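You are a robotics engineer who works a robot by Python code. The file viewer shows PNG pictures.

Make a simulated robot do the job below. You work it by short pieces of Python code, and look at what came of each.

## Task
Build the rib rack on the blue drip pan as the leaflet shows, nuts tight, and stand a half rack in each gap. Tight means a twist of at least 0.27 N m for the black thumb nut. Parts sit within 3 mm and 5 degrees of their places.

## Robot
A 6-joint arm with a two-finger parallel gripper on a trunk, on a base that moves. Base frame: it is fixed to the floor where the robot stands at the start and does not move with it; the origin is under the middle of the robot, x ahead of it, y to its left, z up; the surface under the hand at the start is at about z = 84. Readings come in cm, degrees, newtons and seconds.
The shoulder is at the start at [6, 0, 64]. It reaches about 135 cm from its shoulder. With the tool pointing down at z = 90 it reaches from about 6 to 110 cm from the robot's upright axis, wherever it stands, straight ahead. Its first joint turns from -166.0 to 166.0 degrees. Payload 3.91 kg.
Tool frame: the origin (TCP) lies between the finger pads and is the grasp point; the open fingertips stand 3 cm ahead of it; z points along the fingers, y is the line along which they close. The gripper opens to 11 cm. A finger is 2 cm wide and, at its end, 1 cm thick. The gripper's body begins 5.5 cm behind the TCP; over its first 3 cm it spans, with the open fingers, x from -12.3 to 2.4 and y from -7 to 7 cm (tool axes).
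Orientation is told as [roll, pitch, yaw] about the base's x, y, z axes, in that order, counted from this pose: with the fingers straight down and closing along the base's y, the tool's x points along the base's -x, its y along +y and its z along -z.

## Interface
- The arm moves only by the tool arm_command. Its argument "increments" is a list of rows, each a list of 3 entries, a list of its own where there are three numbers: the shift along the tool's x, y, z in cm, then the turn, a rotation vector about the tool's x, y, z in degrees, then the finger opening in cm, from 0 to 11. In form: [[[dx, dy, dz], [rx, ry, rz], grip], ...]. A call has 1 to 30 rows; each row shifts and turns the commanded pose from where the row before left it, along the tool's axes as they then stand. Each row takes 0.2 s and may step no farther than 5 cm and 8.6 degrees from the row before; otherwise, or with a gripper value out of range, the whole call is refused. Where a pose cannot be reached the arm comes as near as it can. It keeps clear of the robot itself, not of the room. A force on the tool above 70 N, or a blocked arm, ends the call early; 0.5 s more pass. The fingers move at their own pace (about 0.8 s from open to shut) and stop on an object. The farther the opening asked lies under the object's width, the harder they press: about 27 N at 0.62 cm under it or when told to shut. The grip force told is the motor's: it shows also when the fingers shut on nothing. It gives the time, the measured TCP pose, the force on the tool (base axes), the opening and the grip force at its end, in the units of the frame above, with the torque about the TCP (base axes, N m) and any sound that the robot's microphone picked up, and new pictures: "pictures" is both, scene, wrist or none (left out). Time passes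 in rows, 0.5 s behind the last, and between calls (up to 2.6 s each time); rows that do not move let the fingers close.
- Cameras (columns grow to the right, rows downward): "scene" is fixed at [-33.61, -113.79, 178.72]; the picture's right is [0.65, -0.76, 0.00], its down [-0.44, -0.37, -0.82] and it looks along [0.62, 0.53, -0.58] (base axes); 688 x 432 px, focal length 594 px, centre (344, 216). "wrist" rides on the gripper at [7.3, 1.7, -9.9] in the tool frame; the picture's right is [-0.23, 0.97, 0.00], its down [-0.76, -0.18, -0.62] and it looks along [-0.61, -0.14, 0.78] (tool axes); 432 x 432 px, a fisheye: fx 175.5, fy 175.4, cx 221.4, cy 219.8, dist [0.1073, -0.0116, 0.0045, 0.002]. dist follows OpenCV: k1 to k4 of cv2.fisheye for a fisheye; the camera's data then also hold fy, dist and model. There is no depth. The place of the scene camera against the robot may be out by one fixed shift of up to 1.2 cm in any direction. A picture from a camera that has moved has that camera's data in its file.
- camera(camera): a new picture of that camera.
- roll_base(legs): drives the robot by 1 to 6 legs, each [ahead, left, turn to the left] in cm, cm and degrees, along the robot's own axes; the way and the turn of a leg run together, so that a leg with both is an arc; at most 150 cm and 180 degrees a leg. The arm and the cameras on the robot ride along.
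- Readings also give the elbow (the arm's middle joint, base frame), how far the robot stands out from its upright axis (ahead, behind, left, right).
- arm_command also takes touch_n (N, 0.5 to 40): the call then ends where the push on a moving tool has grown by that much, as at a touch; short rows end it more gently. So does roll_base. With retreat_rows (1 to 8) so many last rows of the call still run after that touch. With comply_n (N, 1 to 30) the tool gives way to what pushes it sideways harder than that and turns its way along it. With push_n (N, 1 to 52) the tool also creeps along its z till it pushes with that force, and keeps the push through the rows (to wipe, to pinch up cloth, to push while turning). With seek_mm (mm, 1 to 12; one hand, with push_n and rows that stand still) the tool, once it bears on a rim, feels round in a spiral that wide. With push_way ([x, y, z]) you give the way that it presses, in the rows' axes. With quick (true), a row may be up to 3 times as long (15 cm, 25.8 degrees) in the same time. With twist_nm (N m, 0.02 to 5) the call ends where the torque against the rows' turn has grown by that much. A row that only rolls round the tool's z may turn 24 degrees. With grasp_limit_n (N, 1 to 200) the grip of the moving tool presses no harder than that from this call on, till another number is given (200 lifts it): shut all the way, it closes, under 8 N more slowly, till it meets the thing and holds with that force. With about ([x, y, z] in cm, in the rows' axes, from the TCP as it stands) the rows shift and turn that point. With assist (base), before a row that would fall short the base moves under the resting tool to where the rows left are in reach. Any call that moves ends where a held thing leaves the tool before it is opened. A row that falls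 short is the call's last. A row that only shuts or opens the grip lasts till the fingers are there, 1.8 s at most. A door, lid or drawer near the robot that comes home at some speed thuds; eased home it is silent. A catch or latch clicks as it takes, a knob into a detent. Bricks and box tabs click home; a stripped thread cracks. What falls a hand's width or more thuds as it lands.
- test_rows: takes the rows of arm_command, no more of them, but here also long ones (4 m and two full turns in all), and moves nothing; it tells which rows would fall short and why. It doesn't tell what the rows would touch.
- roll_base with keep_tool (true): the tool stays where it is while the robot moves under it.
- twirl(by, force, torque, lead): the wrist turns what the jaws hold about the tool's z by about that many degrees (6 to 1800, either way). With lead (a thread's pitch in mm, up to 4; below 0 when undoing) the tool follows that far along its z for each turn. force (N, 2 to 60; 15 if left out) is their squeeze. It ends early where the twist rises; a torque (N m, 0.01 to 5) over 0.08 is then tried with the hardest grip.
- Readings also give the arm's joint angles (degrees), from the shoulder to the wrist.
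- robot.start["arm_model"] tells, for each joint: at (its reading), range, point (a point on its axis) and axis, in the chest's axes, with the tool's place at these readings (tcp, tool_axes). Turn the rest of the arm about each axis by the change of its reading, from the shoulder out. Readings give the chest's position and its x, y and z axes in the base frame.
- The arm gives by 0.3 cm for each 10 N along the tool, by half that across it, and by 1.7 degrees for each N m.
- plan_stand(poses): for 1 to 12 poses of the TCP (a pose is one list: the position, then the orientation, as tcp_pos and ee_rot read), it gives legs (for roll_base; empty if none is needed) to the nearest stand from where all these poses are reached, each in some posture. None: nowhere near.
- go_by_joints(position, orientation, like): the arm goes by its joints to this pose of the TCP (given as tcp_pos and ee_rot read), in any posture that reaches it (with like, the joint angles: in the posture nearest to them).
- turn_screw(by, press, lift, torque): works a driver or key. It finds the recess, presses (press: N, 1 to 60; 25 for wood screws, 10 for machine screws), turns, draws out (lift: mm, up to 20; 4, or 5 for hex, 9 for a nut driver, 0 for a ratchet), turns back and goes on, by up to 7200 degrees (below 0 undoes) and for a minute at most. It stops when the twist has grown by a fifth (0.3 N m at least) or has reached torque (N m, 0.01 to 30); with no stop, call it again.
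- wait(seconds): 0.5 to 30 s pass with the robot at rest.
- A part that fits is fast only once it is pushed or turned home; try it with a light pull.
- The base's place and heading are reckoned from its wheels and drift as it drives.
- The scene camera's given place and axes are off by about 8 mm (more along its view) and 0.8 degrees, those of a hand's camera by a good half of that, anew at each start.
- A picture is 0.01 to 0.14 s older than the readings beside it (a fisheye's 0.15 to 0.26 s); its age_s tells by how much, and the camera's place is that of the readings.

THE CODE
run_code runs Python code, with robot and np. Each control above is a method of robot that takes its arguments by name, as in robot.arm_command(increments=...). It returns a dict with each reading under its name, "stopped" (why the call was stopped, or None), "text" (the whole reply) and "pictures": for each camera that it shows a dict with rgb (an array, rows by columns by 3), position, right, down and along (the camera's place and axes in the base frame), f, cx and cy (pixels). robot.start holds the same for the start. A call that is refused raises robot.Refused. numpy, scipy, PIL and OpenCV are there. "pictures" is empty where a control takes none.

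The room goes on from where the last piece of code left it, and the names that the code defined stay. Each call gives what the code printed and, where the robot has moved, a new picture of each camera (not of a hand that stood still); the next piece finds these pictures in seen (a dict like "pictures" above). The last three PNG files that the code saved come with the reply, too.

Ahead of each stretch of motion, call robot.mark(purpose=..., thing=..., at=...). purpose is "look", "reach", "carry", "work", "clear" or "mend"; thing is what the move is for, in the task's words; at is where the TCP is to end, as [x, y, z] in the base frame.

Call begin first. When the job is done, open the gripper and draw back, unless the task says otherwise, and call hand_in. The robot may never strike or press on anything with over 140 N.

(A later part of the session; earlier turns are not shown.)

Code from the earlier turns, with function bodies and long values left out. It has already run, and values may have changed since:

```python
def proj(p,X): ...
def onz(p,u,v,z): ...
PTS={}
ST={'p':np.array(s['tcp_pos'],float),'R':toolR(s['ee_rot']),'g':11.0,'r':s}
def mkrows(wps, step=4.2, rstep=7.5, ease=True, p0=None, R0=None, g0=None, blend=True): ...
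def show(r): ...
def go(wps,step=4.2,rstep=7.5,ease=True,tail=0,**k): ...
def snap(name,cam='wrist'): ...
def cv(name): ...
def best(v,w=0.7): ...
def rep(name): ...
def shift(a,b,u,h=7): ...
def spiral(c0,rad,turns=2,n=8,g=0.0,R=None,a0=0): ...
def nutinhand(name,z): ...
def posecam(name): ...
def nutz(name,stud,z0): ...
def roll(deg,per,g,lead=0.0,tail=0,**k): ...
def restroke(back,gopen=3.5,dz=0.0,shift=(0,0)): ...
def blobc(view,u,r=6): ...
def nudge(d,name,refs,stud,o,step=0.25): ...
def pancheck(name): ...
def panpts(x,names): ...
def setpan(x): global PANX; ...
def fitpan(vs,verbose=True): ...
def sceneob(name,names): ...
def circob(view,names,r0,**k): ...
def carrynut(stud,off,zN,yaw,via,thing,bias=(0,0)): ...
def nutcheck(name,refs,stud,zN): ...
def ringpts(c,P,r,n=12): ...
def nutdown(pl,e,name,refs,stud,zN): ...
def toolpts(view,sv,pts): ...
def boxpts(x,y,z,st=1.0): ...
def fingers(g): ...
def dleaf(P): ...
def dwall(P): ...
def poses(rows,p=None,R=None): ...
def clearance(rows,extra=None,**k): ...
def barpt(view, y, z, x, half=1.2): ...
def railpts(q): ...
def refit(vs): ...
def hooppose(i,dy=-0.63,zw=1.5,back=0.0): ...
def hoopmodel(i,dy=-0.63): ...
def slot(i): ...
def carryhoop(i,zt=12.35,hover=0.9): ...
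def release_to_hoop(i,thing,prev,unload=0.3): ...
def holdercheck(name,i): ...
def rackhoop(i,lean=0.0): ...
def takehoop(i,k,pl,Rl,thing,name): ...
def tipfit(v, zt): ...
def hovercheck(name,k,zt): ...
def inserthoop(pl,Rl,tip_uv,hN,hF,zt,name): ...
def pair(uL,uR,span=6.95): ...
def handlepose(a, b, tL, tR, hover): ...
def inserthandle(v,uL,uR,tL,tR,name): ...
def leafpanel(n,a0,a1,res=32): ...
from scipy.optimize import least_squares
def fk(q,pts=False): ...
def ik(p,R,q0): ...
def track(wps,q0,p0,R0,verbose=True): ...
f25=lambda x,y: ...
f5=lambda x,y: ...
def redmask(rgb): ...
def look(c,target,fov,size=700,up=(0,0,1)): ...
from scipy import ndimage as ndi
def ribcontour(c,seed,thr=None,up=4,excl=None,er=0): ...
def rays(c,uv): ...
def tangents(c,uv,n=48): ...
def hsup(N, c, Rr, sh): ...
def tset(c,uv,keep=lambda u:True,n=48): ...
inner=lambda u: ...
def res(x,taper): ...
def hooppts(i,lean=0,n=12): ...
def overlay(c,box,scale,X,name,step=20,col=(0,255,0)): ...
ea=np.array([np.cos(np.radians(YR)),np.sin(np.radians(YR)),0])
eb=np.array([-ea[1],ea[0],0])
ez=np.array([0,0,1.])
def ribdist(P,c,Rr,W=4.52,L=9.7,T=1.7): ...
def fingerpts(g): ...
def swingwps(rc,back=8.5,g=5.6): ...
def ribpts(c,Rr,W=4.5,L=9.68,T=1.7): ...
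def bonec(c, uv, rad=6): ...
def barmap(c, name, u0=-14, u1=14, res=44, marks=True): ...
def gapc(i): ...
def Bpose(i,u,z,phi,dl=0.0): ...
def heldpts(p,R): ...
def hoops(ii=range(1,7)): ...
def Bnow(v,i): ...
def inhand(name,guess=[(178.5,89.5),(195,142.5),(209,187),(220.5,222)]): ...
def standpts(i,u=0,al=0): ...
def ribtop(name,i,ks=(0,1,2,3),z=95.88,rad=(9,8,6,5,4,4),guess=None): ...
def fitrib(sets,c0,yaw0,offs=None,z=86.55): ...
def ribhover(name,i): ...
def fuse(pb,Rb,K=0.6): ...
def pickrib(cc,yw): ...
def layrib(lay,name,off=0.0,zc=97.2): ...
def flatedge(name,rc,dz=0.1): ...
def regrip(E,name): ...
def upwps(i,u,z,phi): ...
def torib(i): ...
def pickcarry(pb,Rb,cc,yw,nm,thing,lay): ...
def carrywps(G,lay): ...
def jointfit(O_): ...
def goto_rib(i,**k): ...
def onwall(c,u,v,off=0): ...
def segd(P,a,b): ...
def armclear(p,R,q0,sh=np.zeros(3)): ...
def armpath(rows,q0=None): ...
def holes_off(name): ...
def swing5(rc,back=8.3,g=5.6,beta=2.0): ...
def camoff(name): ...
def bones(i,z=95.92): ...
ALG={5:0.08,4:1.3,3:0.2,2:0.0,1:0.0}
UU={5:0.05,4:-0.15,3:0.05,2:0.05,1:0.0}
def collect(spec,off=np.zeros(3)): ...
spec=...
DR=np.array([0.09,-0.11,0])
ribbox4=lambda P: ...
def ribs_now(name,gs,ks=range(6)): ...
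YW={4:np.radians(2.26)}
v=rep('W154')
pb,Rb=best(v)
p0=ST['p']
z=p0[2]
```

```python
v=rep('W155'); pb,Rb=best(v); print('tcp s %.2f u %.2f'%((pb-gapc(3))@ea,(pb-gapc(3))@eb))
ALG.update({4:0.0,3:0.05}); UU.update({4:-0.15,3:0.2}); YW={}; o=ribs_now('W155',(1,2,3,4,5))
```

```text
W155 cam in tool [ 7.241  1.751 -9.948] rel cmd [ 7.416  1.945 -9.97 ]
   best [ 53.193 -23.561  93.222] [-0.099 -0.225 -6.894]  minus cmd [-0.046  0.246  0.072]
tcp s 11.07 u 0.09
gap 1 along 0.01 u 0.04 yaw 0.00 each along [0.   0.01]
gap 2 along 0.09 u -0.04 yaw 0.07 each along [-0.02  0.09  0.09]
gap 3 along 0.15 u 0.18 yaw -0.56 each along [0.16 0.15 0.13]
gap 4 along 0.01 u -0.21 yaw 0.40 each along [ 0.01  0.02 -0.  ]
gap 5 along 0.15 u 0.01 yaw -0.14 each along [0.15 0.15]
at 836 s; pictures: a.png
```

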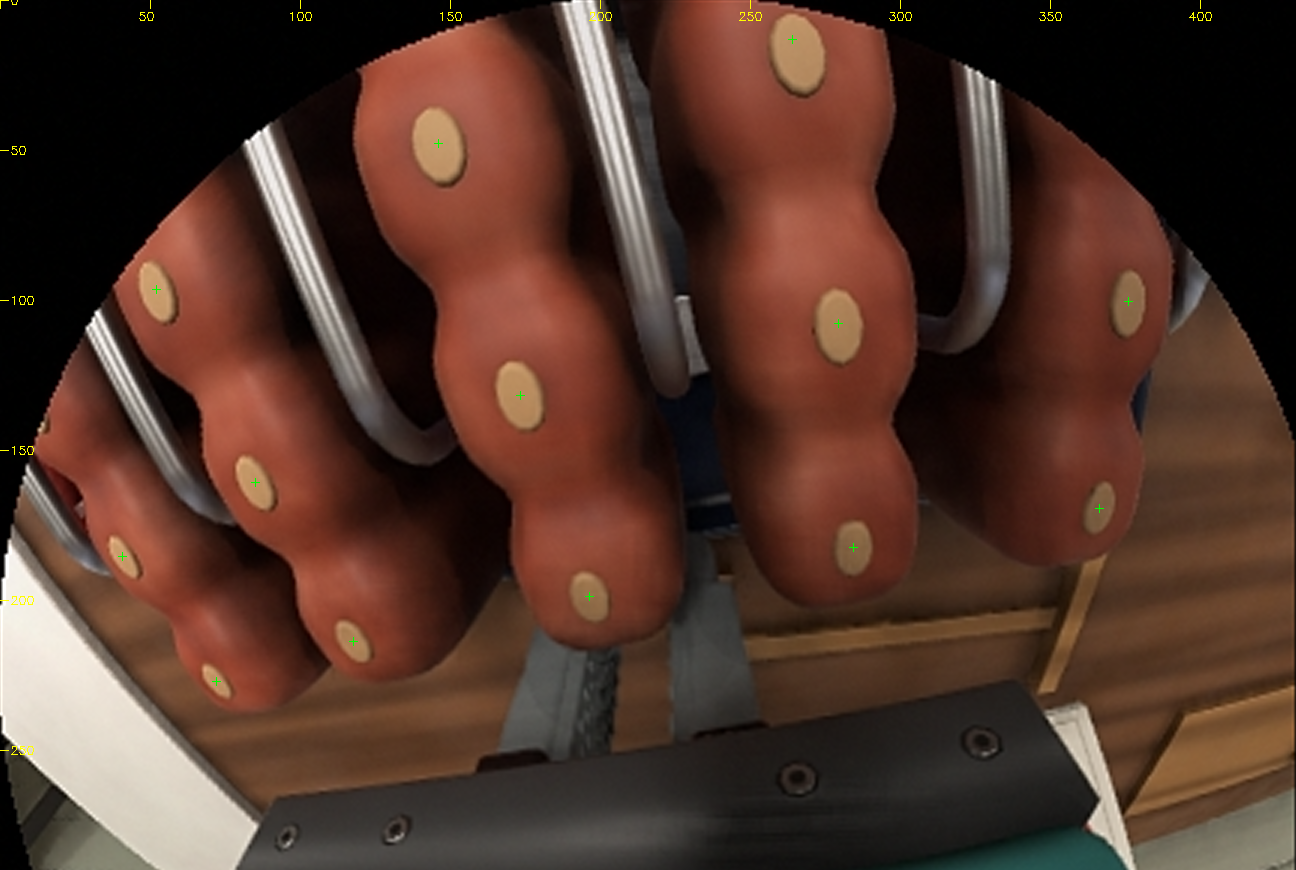

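```python
s=snap('S155','scene')
def stud(c,k):
    u0=proj(c,PTS[k]+DR*0.7); g=c['rgb'].astype(float).mean(-1); ys,xs=np.mgrid[int(u0[1])-4:int(u0[1])+6,int(u0[0])-4:int(u0[0])+6]; w=g[ys,xs]; w=np.clip(w-np.percentile(w,75)-3,0,None)*(np.hypot(xs-u0[0],ys-u0[1])<3.5)
    return np.array([(xs*w).sum(),(ys*w).sum()])/w.sum()
def jointfit2(O_,studviews,key=lambda n,i:i):
    gs=sorted({key(o[0],o[1]) for o in O_},key=str); ns=sorted({o[0] for o in O_}); cams={n:cv(n) for n in ns}; ST_=[(n,k,stud(cams[n],k)) for n in studviews for k in('tLn','tLf')]
    oi=lambda n: ns.index('S148' if n[0]=='S' else n)
    def f(x):
        out=[]
        for n,i,k,u in O_:
            g=x[4*gs.index(key(n,i)):][:4]; o=x[4*len(gs)+3*oi(n):][:3]; l=(k-2.5)*3.217
            P=gapc(i)+ez*(95.92+g[3])+ea*(g[0]+l)+eb*(g[1]+l*np.radians(g[2]))+o
            out.append((proj(cams[n],P)-u)/(0.3 if n[0]=='S' else 0.5))
        for n,k,u in ST_: out.append((proj(cams[n],PTS[k]+x[4*len(gs)+3*oi(n):][:3])-u)/0.35)
        pri=x[4*len(gs):].reshape(-1,3)-np.array([np.zeros(3) if n[0]=='S' else DR for n in ns])
        return np.r_[np.concatenate(out),pri.ravel()/0.1,x[3:4*len(gs):4]/0.15]
    s=least_squares(f,np.zeros(4*len(gs)+3*len(ns)),loss='soft_l1'); x=s.x; sd=np.sqrt(np.diag(np.linalg.inv(s.jac.T@s.jac)))
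    print('n',len(O_),'rms',np.sqrt(np.mean(s.fun[:2*len(O_)]**2)).round(2))
    for j,i in enumerate(gs): print('gap',i,'along %.2f u %.2f yaw %.2f dz %.2f'%tuple(x[4*j:][:4]),'+-',np.round(sd[4*j:][:4],2))
    print('scene offset',np.round(x[4*len(gs)+3*oi('S148'):][:3],2))
def near_obs(name,gs,alg):
    c=cv(name); O_=[]
    for i in gs:
        for k in range(6):
            l=(k-2.5)*3.218; P0=bones(i)[k]+DR+ea*alg[i]+eb*(UU[i]+YW.get(i,0)*l); u0=proj(c,P0); rad=int(np.clip(round(105/np.linalg.norm(P0-c['position'])),4,17))
            if not(20<u0[0]<412 and 22<u0[1]<(258-(u0[0]-80)*0.14)-6 and np.hypot(u0[0]-221,u0[1]-220)<205): continue
            f=c['rgb'].astype(float); B=(f[...,1]/(f[...,0]+1)>0.66)&(f[...,0]>1.08*f[...,1])&(f[...,0]>1.35*f[...,2]); L,nl=ndi.label(B)
            ys,xs=np.nonzero(L); d=np.hypot(xs-u0[0],ys-u0[1]); 
            if d.min()>5: continue
            m=L==L[ys[d.argmin()],xs[d.argmin()]]; yy,xx=np.nonzero(m)
            if 12<len(xx)<700 and np.ptp(xx)<30 and np.ptp(yy)<34:
                X=np.mean([onz(c,a,b,95.92) for a,b in zip(xx[::3],yy[::3])],0); O_.append((name,i,k,proj(c,X)))
    return O_
ALG.update({1:-0.08,2:0.02,3:0.25,4:1.43,5:0.1}); UU.update({1:0.16,2:0.08,3:0.25,4:-0.1,5:0.05}); YW={4:np.radians(2.26)}
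O1=collect(spec+[('W150',1,range(5)),('W150',2,range(3)),('W150',3,range(5)),('W150',4,range(6)),('W140',5,range(6)),('W140',4,range(6)),('W140',3,range(1,6)),('W140',2,range(2,6)),('S137',3,range(6)),('S137',4,range(6)),('S137',5,range(6))])+near_obs('W153',(2,3,4,5),ALG)
ALG.update({4:0.0}); YW={}; UU[4]=-0.15; O2=near_obs('W154',(1,2,3,4,5),{i:ALG[i]+0.2 for i in ALG})
ALG.update({3:0.1}); O3=near_obs('W155',(1,2,3,4,5),ALG)+collect([('S155',i,range(6) if i in(1,4,5) else range(5)) for i in range(1,6)])
key=lambda n,i: ('%d new'%i if (i==4 and n in('W154','W155','S155')) or (i==3 and n in('W155','S155')) else '%d'%i)
jointfit2(O1+O2+O3,['W146','W147','W148','W150'],key)
```

```text
n 219 rms 0.72
gap 1 along -0.06 u 0.17 yaw 0.18 dz -0.01 +- [0.02 0.02 0.16 0.04]
gap 2 along 0.03 u 0.10 yaw -0.09 dz 0.01 +- [0.02 0.02 0.13 0.04]
gap 3 along 0.26 u 0.30 yaw -0.34 dz -0.00 +- [0.02 0.02 0.11 0.03]
gap 3 new along 0.08 u 0.28 yaw -0.57 dz -0.02 +- [0.02 0.03 0.23 0.04]
gap 4 along 1.42 u -0.09 yaw 2.09 dz 0.02 +- [0.02 0.03 0.13 0.03]
gap 4 new along -0.05 u -0.12 yaw 0.25 dz -0.02 +- [0.02 0.03 0.22 0.04]
gap 5 along 0.10 u 0.08 yaw -0.15 dz 0.01 +- [0.02 0.03 0.13 0.03]
scene offset [-0.1   0.02 -0.01]
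at 836 s; pictures: none, as the robot has not moved
```

```python
print(ST)
print(ea,eb,gapc(3),DR,ALG,UU,YW)
```

```text
{'p': array([ 53.239, -23.807,  93.15 ]), 'R': array([[-0.992,  0.124,  0.   ],
       [ 0.124,  0.992,  0.   ],
       [ 0.   ,  0.   , -1.   ]]), 'g': 1.6, 'r': {'stopped': None, 'text': "time: 836.1\ntcp_pos: [53.13, -23.59, 93.2]\nee_rot: [-0.1, -0.2, -6.9]\nwrist_force: [1.1, 0.1, 0.0]\nmean force: [1.64, 0.38, 0.9]\ntorque: [-0.02, 0.06, 0.02]\nfinger_gap: 1.57\ngrasp_force: 0.4\njoint angles: [25.9, -6.3, 0.0, 111.0, 0.0, 74.9, -19.0]\nelbow: [4.21, 0.25, 123.26]\njoints allow a turn about the tool's z of: [190.0, -150.0]\nrobot x, y, heading: [0.46, -1.03, 0.2]\nstands out: [65.8, 30.5, 30.5, 31.5]\nchest position: [6.04, -0.92, 63.88]\nchest axes: [[1.0, 0.0032, -0.0024], [-0.0032, 1.0, 0.0006], [0.0024, -0.0006, 1.0]]\nstops so far: 1", 'time': 836.1, 'tcp_pos': [53.13, -23.59, 93.2], 'ee_rot': [-0.1, -0.2, -6.9], 'wrist_force': [1.1, 0.1, 0.0], 'mean force': [1.64, 0.38, 0.9], 'torque': [-0.02, 0.06, 0.02], 'finger_gap': 1.57, 'grasp_force': 0.4, 'joint angles': [25.9, -6.3, 0.0, 111.0, 0.0, 74.9, -19.0], 'elbow': [4.21, 0.25, 123.26], "joints allow a turn about the tool's z of": [190.0, -150.0], 'robot x, y, heading': [0.46, -1.03, 0.2], 'stands out': [65.8, 30.5, 30.5, 31.5], 'chest position': [6.04, -0.92, 63.88], 'chest axes': [[1.0, 0.0032, -0.0024], [-0.0032, 1.0, 0.0006], [0.0024, -0.0006, 1.0]], 'stops so far': 1, 'pictures': {}}, 'r0': {'stopped': None, 'text': "time: 672.5\ntcp_pos: [42.74, -70.1, 88.68]\nee_rot: [0.0, 0.1, -98.5]\nwrist_force: [0.3, -0.9, 0.0]\nmean force: [-0.29, -0.22, -0.27]\ntorque: [-0.22, -0.03, -0.04]\nfinger_gap: 8.97\ngrasp_force: 26.7\njoint angles: [62.4, 19.8, 0.0, 84.0, 0.1, 76.1, 36.1]\nelbow: [17.36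, -21.63, 118.05]\njoints allow a turn about the tool's z of: [130.0, -200.0]\nrobot x, y, heading: [-0.04, 0.27, 0.0]\nstands out: [48.9, 30.5, 30.5, 82.6]\nchest position: [6.24, -0.22, 63.97]\nchest axes: [[1.0, 0.0, -0.0027], [0.0, 1.0, 0.0034], [0.0027, -0.0034, 1.0]]", 'time': 672.5, 'tcp_pos': [42.74, -70.1, 88.68], 'ee_rot': [0.0, 0.1, -98.5], 'wrist_force': [0.3, -0.9, 0.0], 'mean force': [-0.29, -0.22, -0.27], 'torque': [-0.22, -0.03, -0.04], 'finger_gap': 8.97, 'grasp_force': 26.7, 'joint angles': [62.4, 19.8, 0.0, 84.0, 0.1, 76.1, 36.1], 'elbow': [17.36, -21.63, 118.05], "joints allow a turn about the tool's z of": [130.0, -200.0], 'robot x, y, heading': [-0.04, 0.27, 0.0], 'stands out': [48.9, 30.5, 30.5, 82.6], 'chest position': [6.24, -0.22, 63.97], 'chest axes': [[1.0, 0.0, -0.0027], [0.0, 1.0, 0.0034], [0.0027, -0.0034, 1.0]], 'pictures': {}}}
[ 0.992 -0.124  0.   ] [0.124 0.992 0.   ] [ 42.193 -22.28    0.   ] [ 0.09 -0.11  0.  ] {5: 0.1, 4: 0.0, 3: 0.1, 2: 0.02, 1: -0.08} {5: 0.05, 4: -0.15, 3: 0.25, 2: 0.08, 1: 0.16} {}
at 836 s; pictures: none, as the robot has not moved
```

```python
v=rep('W156'); s=snap('S156','scene')
from PIL import Image
Image.fromarray(v['rgb']).resize((1296,1296),Image.LANCZOS).save('/tmp/w.png')
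Image.fromarray(s['rgb']).resize((1376,864),Image.LANCZOS).save('/tmp/s.png')
print(ribs_now('W156',(1,2,3,4,5)))
print([gapc(i) for i in range(1,6)])
```

```text
W156 cam in tool [ 7.241  1.751 -9.948] rel cmd [ 7.416  1.945 -9.97 ]
   best [ 53.193 -23.561  93.222] [-0.099 -0.225 -6.894]  minus cmd [-0.046  0.246  0.072]
gap 1 along 0.01 u 0.04 yaw 0.02 each along [0.   0.01]
gap 2 along 0.09 u -0.05 yaw 0.15 each along [-0.03  0.09  0.09]
gap 3 along 0.15 u 0.19 yaw -0.58 each along [0.16 0.15 0.13]
gap 4 along 0.01 u -0.21 yaw 0.42 each along [ 0.01  0.02 -0.  ]
gap 5 along 0.15 u 0.01 yaw -0.12 each along [0.15 0.15]
{1: (np.float64(0.008722681740941152), np.float64(0.0420359578782143), np.float64(0.00029898244411313276)), 2: (np.float64(0.0902378803496724), np.float64(-0.05320387017691368), np.float64(0.002647614736020251)), 3: (np.float64(0.15414625536497617), np.float64(0.1857772763387637), np.float64(-0.010039832564293446)), 4: (np.float64(0.010190023791338154), np.float64(-0.2071971664050633), np.float64(0.0072794368654725385)), 5: (np.float64(0.15039114099045303), np.float64(0.007505441762385152), np.float64(-0.002035557811408755))}
[array([ 43.386, -13.797,   0.   ]), array([ 42.789, -18.039,   0.   ]), array([ 42.193, -22.28 ,   0.   ]), array([ 41.596, -26.521,   0.   ]), array([ 41.   , -30.762,   0.   ])]
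at 836 s; pictures: w.png, s.png, a.png
```

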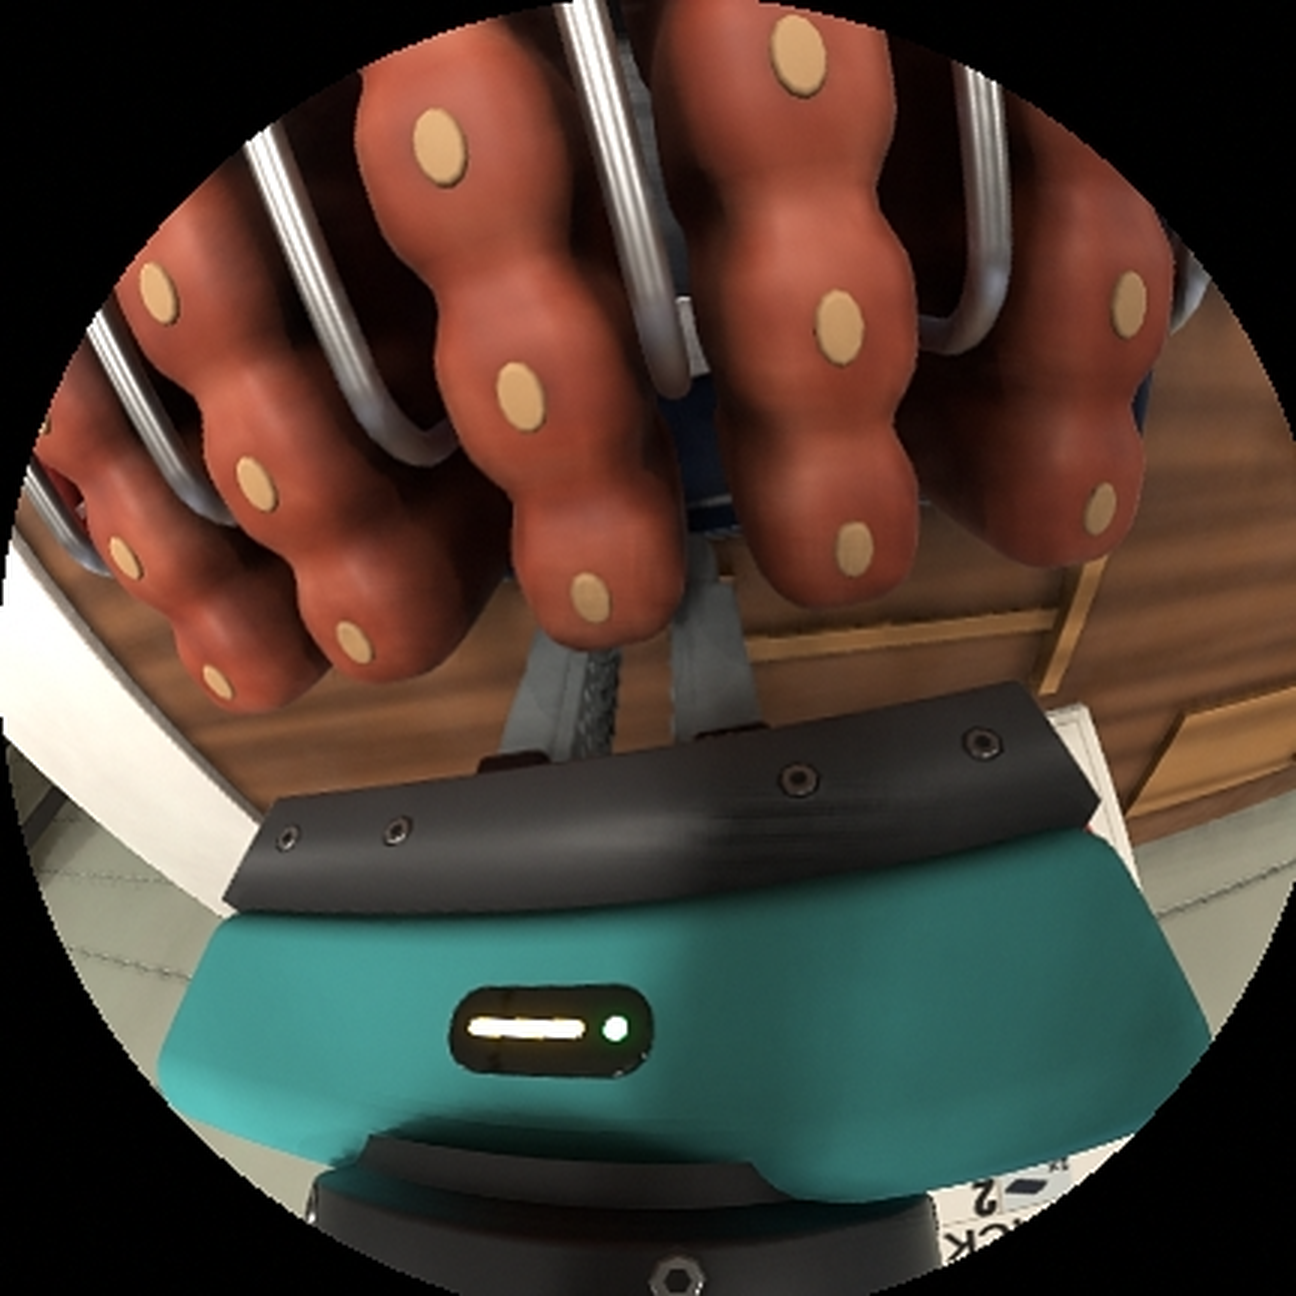

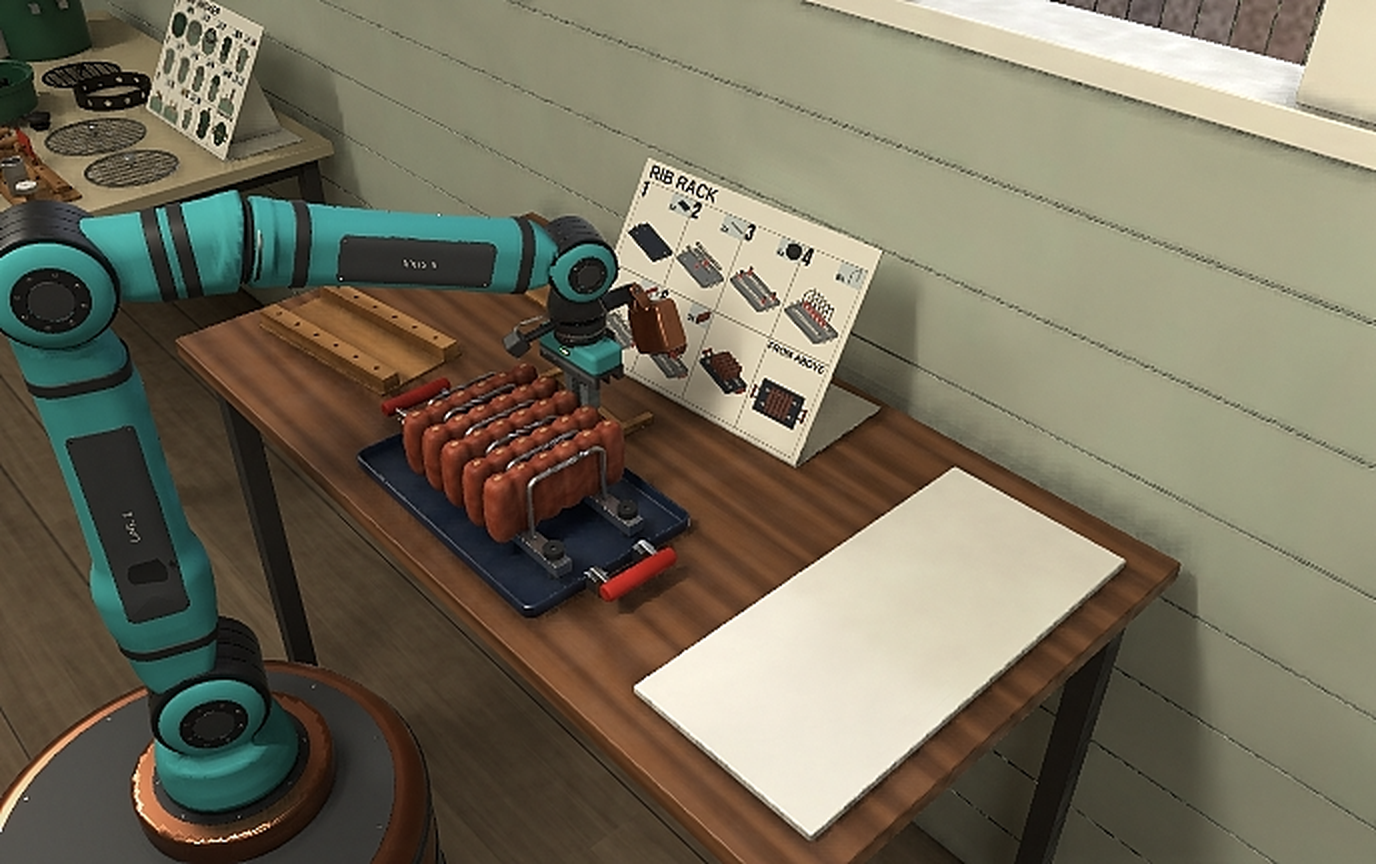

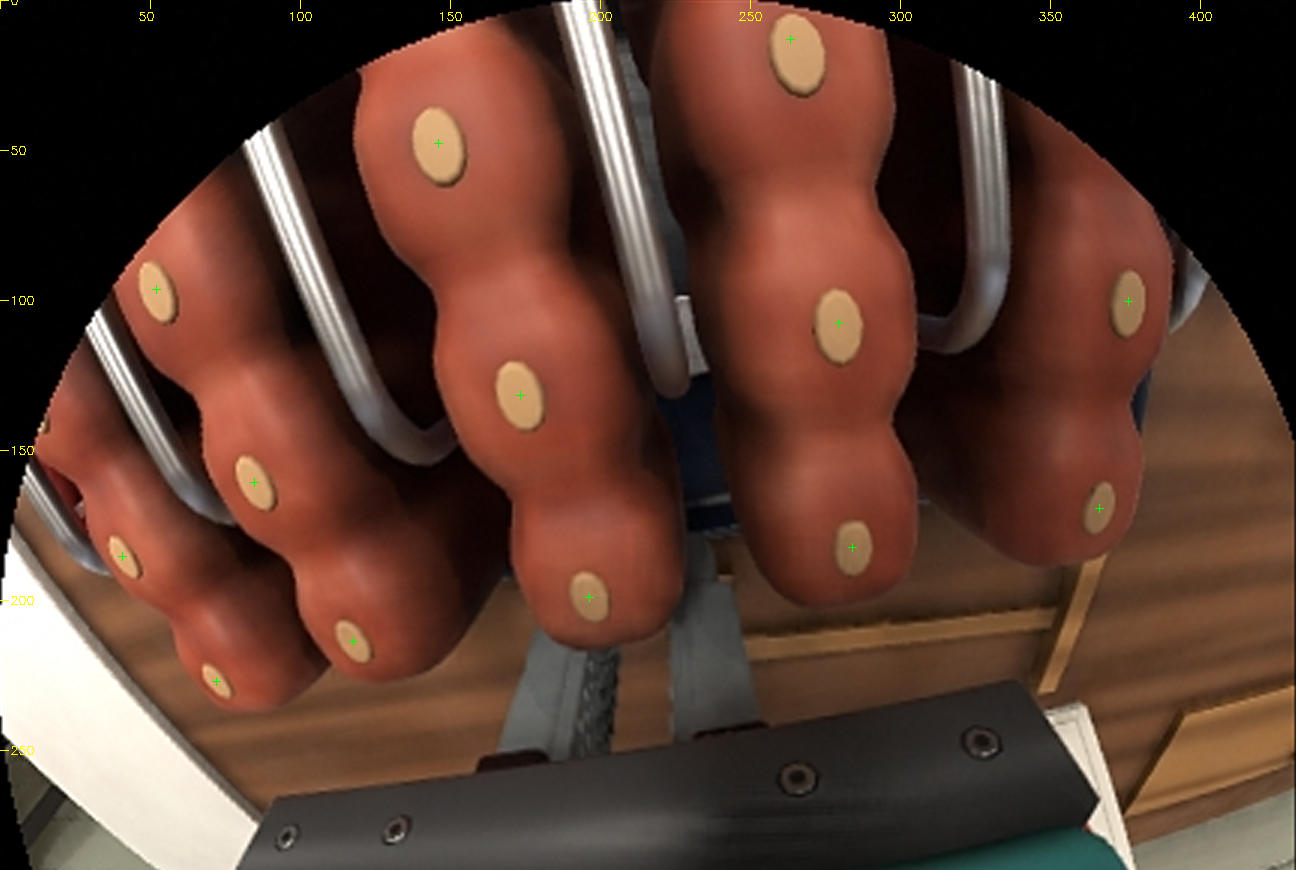

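```python
tgt=ST['p']-ea*0.17-eb*0.38
robot.mark(purpose='mend',thing='half rack in the middle gap',at=[float(x) for x in tgt])
p0=ST['p'].copy()
r=go([(tgt,None,None)],step=0.14,ease=False,tail=2)
v=rep('W157'); print(ribs_now('W157',(1,2,3,4,5)))
```

```text
t 837.2 tcp [53.06, -23.97, 93.29] rot [-0.1, -0.2, -6.9] F [2.4, 0.3, 0.2] T [-0.01, 0.03, -0.04] gap 1.57 gf 1.1 stop None
   > mean force: [1.75, 0.21, 0.93]
   > joints allow a turn about the tool's z of: [190.0, -150.0]
   > stops so far: 1
   err [0.037 0.193 0.14 ] [-0.124 -0.186  0.2  ] joints [26.4, -6.3, 0.0, 111.1, 0.0, 74.9, -19.4]
W157 cam in tool [ 7.328  1.64  -9.879] rel cmd [ 7.355  1.828 -9.99 ]
   best [ 53.053 -24.001  93.261] [-0.062 -0.207 -6.835]  minus cmd [0.03  0.162 0.111]
gap 1 along 0.05 u 0.02 yaw 0.15 each along [0.05 0.06]
gap 2 along 0.14 u -0.10 yaw 0.37 each along [0.01 0.16 0.14]
gap 3 along 0.02 u 0.05 yaw -1.29 each along [0.04 0.02 0.  ]
gap 4 along 0.08 u -0.24 yaw 0.61 each along [0.1  0.08 0.06]
gap 5 along 0.23 u 0.01 yaw -0.16 each along [0.24 0.22]
{1: (np.float64(0.052266461921083085), np.float64(0.015428698061053523), np.float64(0.0026766623282109617)), 2: (np.float64(0.14058817043247274), np.float64(-0.09675494000473553), np.float64(0.006470721972262465)), 3: (np.float64(0.023786703281123422), np.float64(0.053591142090026696), np.float64(-0.022524406650122956)), 4: (np.float64(0.08496092444818615), np.float64(-0.24070745934478213), np.float64(0.010569438875379865)), 5: (np.float64(0.23293942420577007), np.float64(0.011490211341617824), np.float64(-0.0027131981216754063))}
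at 837 s; pictures: scene, wrist, a.png
```

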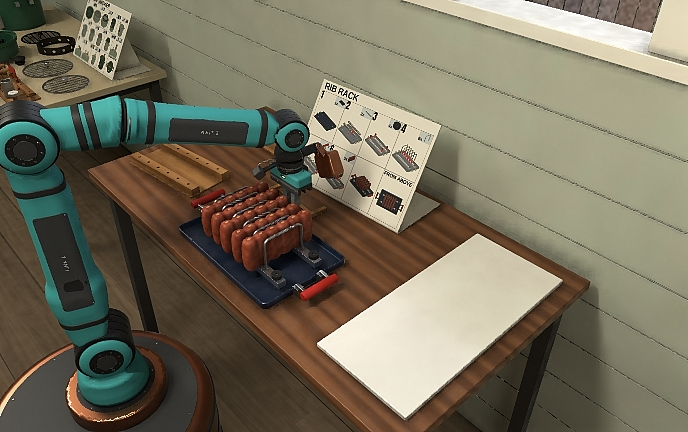

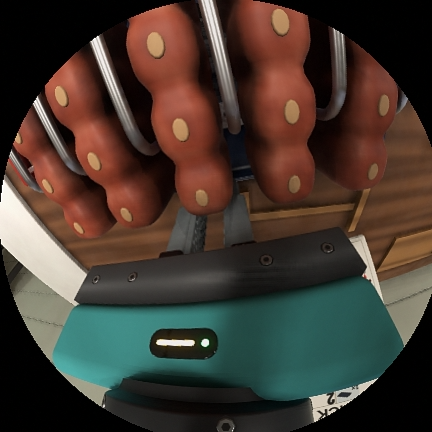

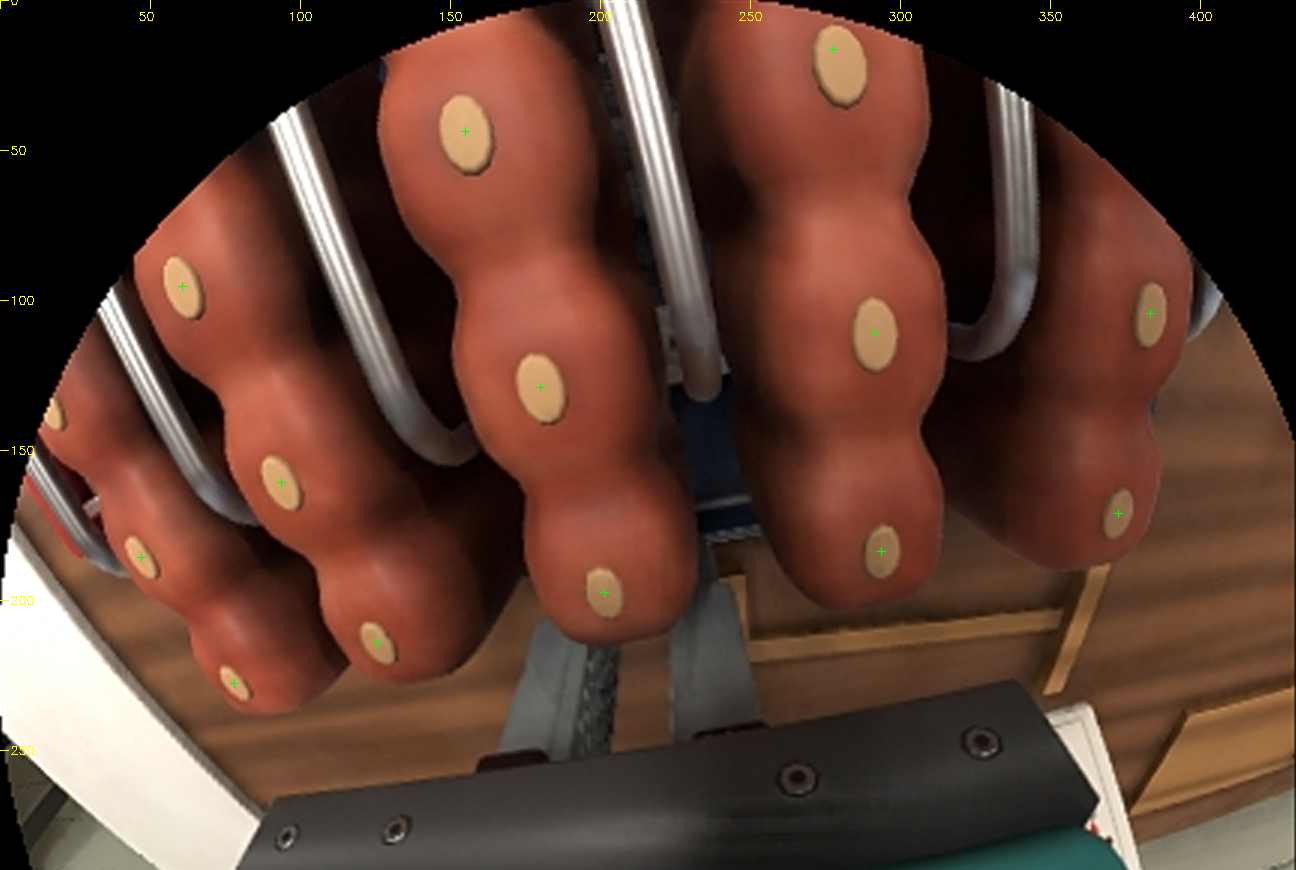

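```python
p=ST['p']; end=gapc(3)+ea*7.0+ez*112
wps=[(p+ea*0.9+ez*0.3,None,1.6),(p+ea*0.9+ez*8.5,None,1.6),(end,None,8.0)]
rows,_,_,_=mkrows(wps,step=3.0)
clearance(rows); print(armpath(rows)); print(np.round([r_[0] for r_ in rows],2))
print(robot.test_rows(increments=rows)['text'])
```

```text
rows 8 min leaflet 9.5 (row 0) wall 22.9 lowest 91.0
arm axis to table edge 22.6, to ribs 18.7, max j6 95
True
[[-0.9  -0.   -0.82]
 [ 0.    0.   -2.94]
 [ 0.    0.   -2.94]
 [ 0.49  0.05 -2.83]
 [ 1.25  0.14 -2.66]
 [ 1.25  0.14 -2.66]
 [ 1.25  0.14 -2.66]
 [ 0.63  0.07 -1.33]]
every row is in reach
at 837 s; pictures: scene, wrist
```

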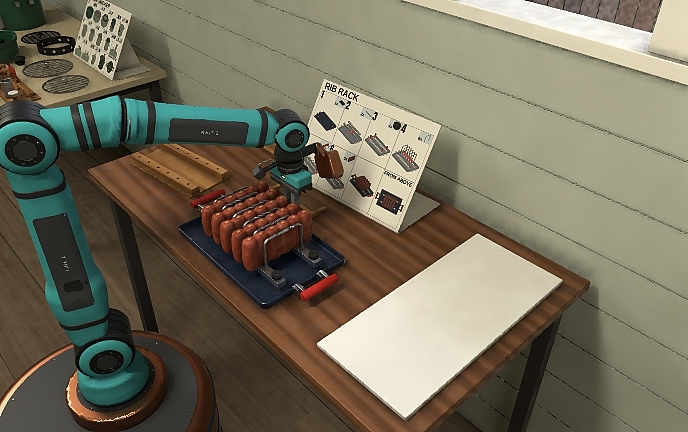

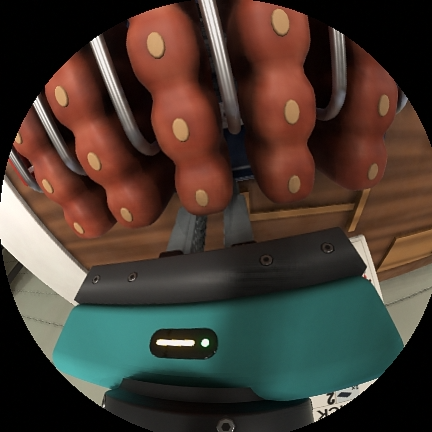

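```python
p=ST['p']; end=gapc(3)+ea*3.0+ez*110
rows1,p1,R1,g1=mkrows([(p+ea*0.7,None,1.6)],step=1.0,ease=False)
rows2,p2,R2,g2=mkrows([(p+ea*1.0+ez*9.0,None,1.6),(end,None,8.0)],step=3.0,p0=p1,R0=R1,g0=g1)
rows=rows1+rows2
clearance(rows); ok=armpath(rows)
for p_,R_,g_ in poses(rows): print(np.round([(p_-gapc(3))@ea,p_[2],g_],2))
assert ok
robot.mark(purpose='clear',thing='rib rack with the half racks',at=[float(x) for x in end])
r=robot.arm_command(increments=rows); show(r); ST['p'],ST['R'],ST['g'],ST['r']=p2,R2,g2,r
v=rep('W158'); s=snap('S158','scene')
Image.fromarray(v['rgb']).resize((1296,1296),Image.LANCZOS).save('/tmp/w.png')
print(ribs_now('W158',(1,2,3,4,5)))
```

```text
rows 9 min leaflet 9.3 (row 0) wall 22.8 lowest 90.2
arm axis to table edge 22.6, to ribs 17.9, max j6 93
[11.68 93.15  1.6 ]
[11.73 94.65  1.6 ]
[11.83 97.64  1.6 ]
[ 11.93 100.63   1.6 ]
[ 10.88 103.11   8.  ]
[  8.63 105.08   8.  ]
[  6.38 107.05   8.  ]
[  4.13 109.02   8.  ]
[  3. 110.   8.]
t 839.6 tcp [45.31, -22.21, 109.99] rot [-0.2, -0.3, -6.8] F [0.5, -0.7, 0.1] T [-0.01, 0.01, 0.0] gap 7.95 gf 0.2 stop None
   > joints allow a turn about the tool's z of: [190.0, -150.0]
   > stops so far: 1
W158 cam in tool [ 7.476  1.696 -9.965] rel cmd [ 7.452  2.146 -9.91 ]
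   best [ 45.203 -22.195 110.021] [-0.176 -0.306 -6.778]  minus cmd [0.033 0.456 0.021]
gap 1 along -0.14 u 0.02 yaw -1.40 each along [-0.21 -0.17 -0.14 -0.14 -0.09  0.17]
gap 2 along -0.04 u 0.01 yaw -0.12 each along [-0.11 -0.08 -0.04 -0.04  0.01  0.02]
gap 3 along -0.19 u 0.04 yaw -1.41 each along [-0.25 -0.23 -0.19 -0.19 -0.17 -0.12]
gap 4 along -0.11 u -0.31 yaw 0.55 each along [-0.19 -0.17 -0.13 -0.09 -0.08 -0.06]
gap 5 along 0.04 u -0.24 yaw -2.01 each along [-0.03 -0.02  0.03  0.06  0.07  0.28]
{1: (np.float64(-0.13681431048770376), np.float64(0.02357515311563134), np.float64(-0.024440486952872677)), 2: (np.float64(-0.03642371743984463), np.float64(0.014590190547358746), np.float64(-0.002161284000703301)), 3: (np.float64(-0.1909861079698697), np.float64(0.041314665901120186), np.float64(-0.024591537392681447)), 4: (np.float64(-0.10781398061446079), np.float64(-0.31491940944196617), np.float64(0.009621769203407347)), 5: (np.float64(0.043904993181812624), np.float64(-0.24472101134198415), np.float64(-0.035008285710207025))}
at 840 s; pictures: scene, wrist, w.png, a.png
```

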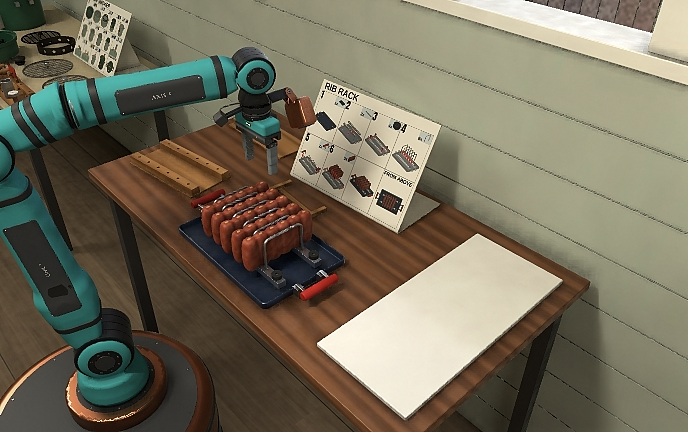

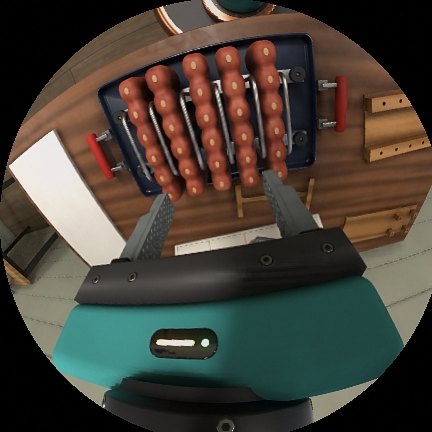

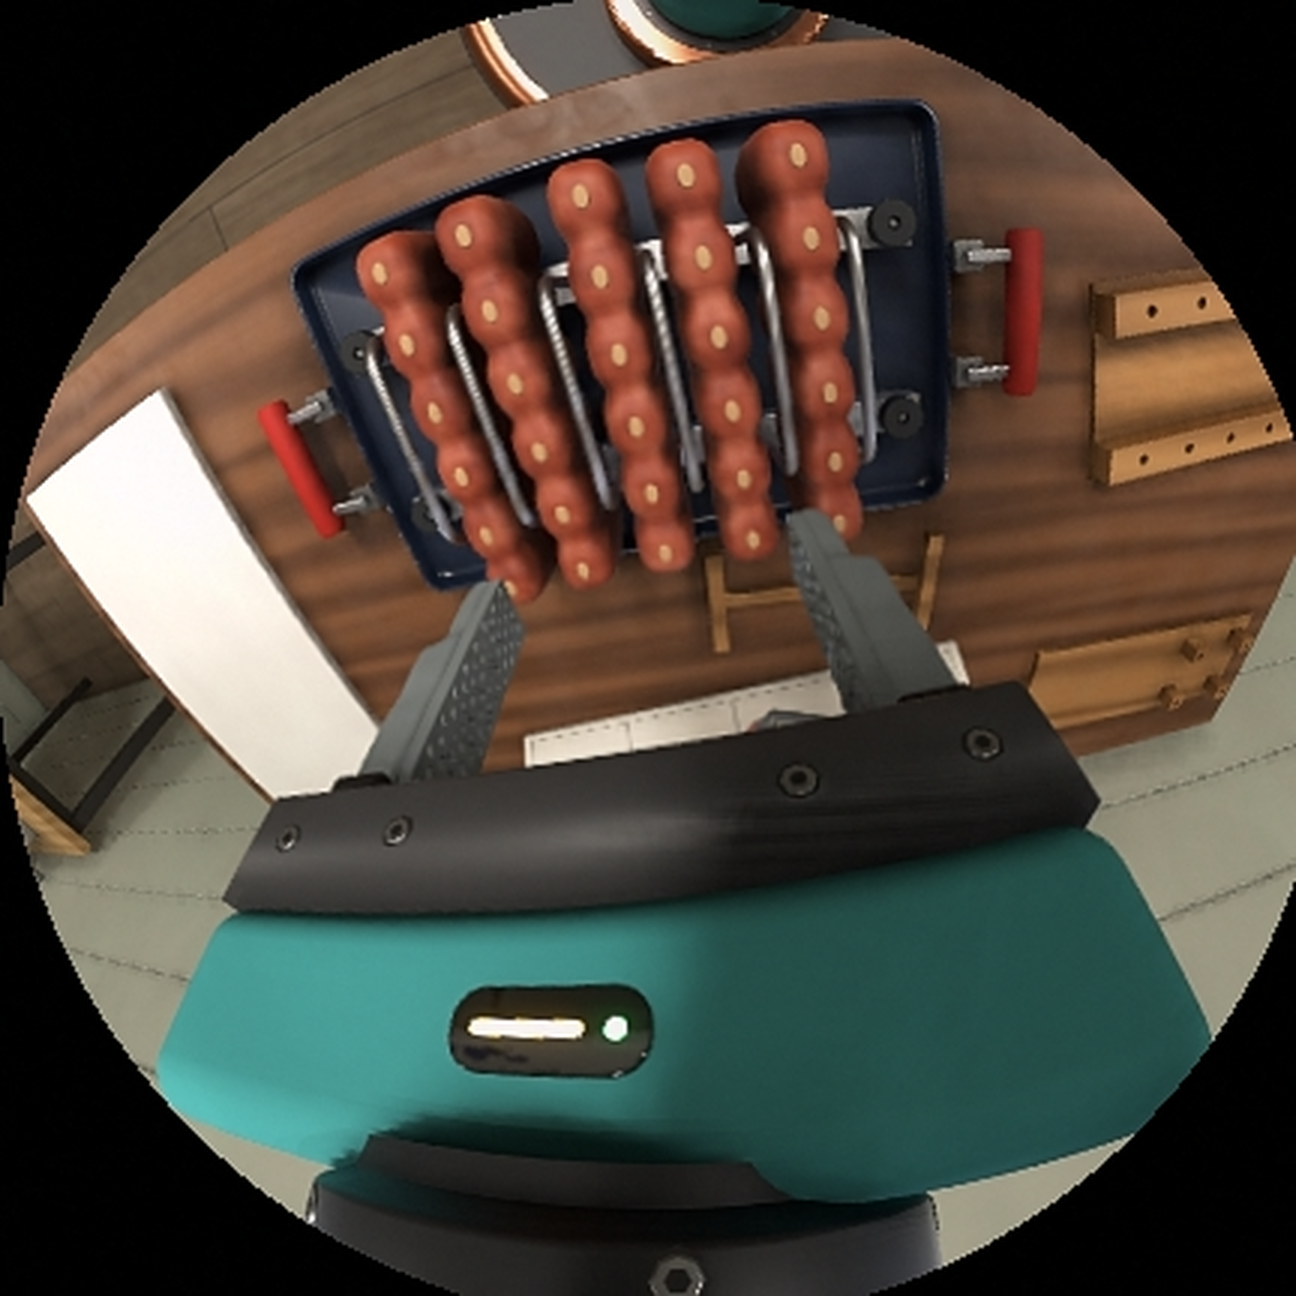

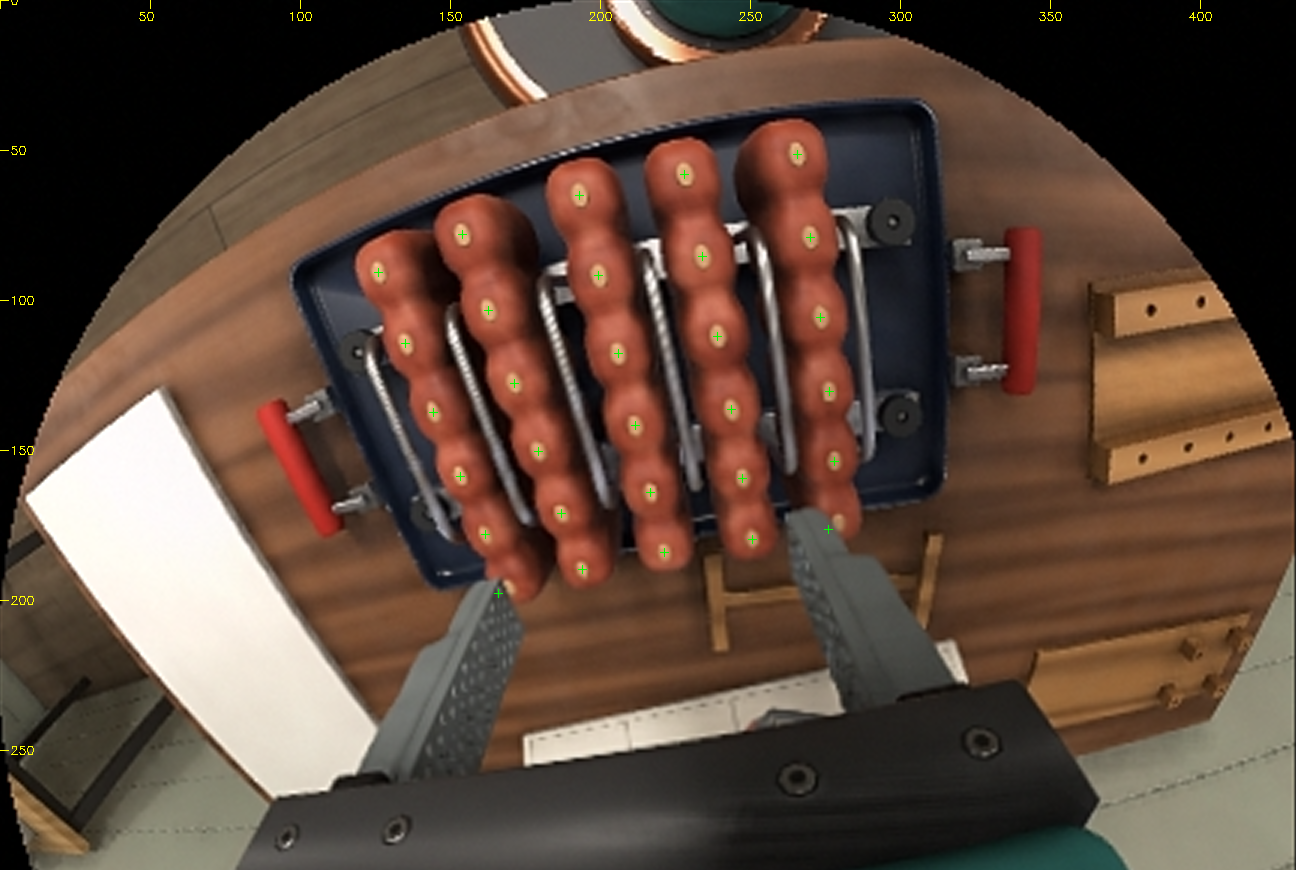

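```python
c=cv('W158')
try:
    print(barmap(c,'/tmp/b.png',-16,16,0.03))
except Exception as e: print('barmap',e)
Image.fromarray(s['rgb'][150:330,160:370]).resize((1260,1080),Image.LANCZOS).save('/tmp/s.png')
Image.fromarray(s['rgb'][70:240,280:450]).resize((1190,1190),Image.LANCZOS).save('/tmp/l.png')
```

```text
[[[  0 255   0]]]
at 840 s; pictures: s.png, l.png
```

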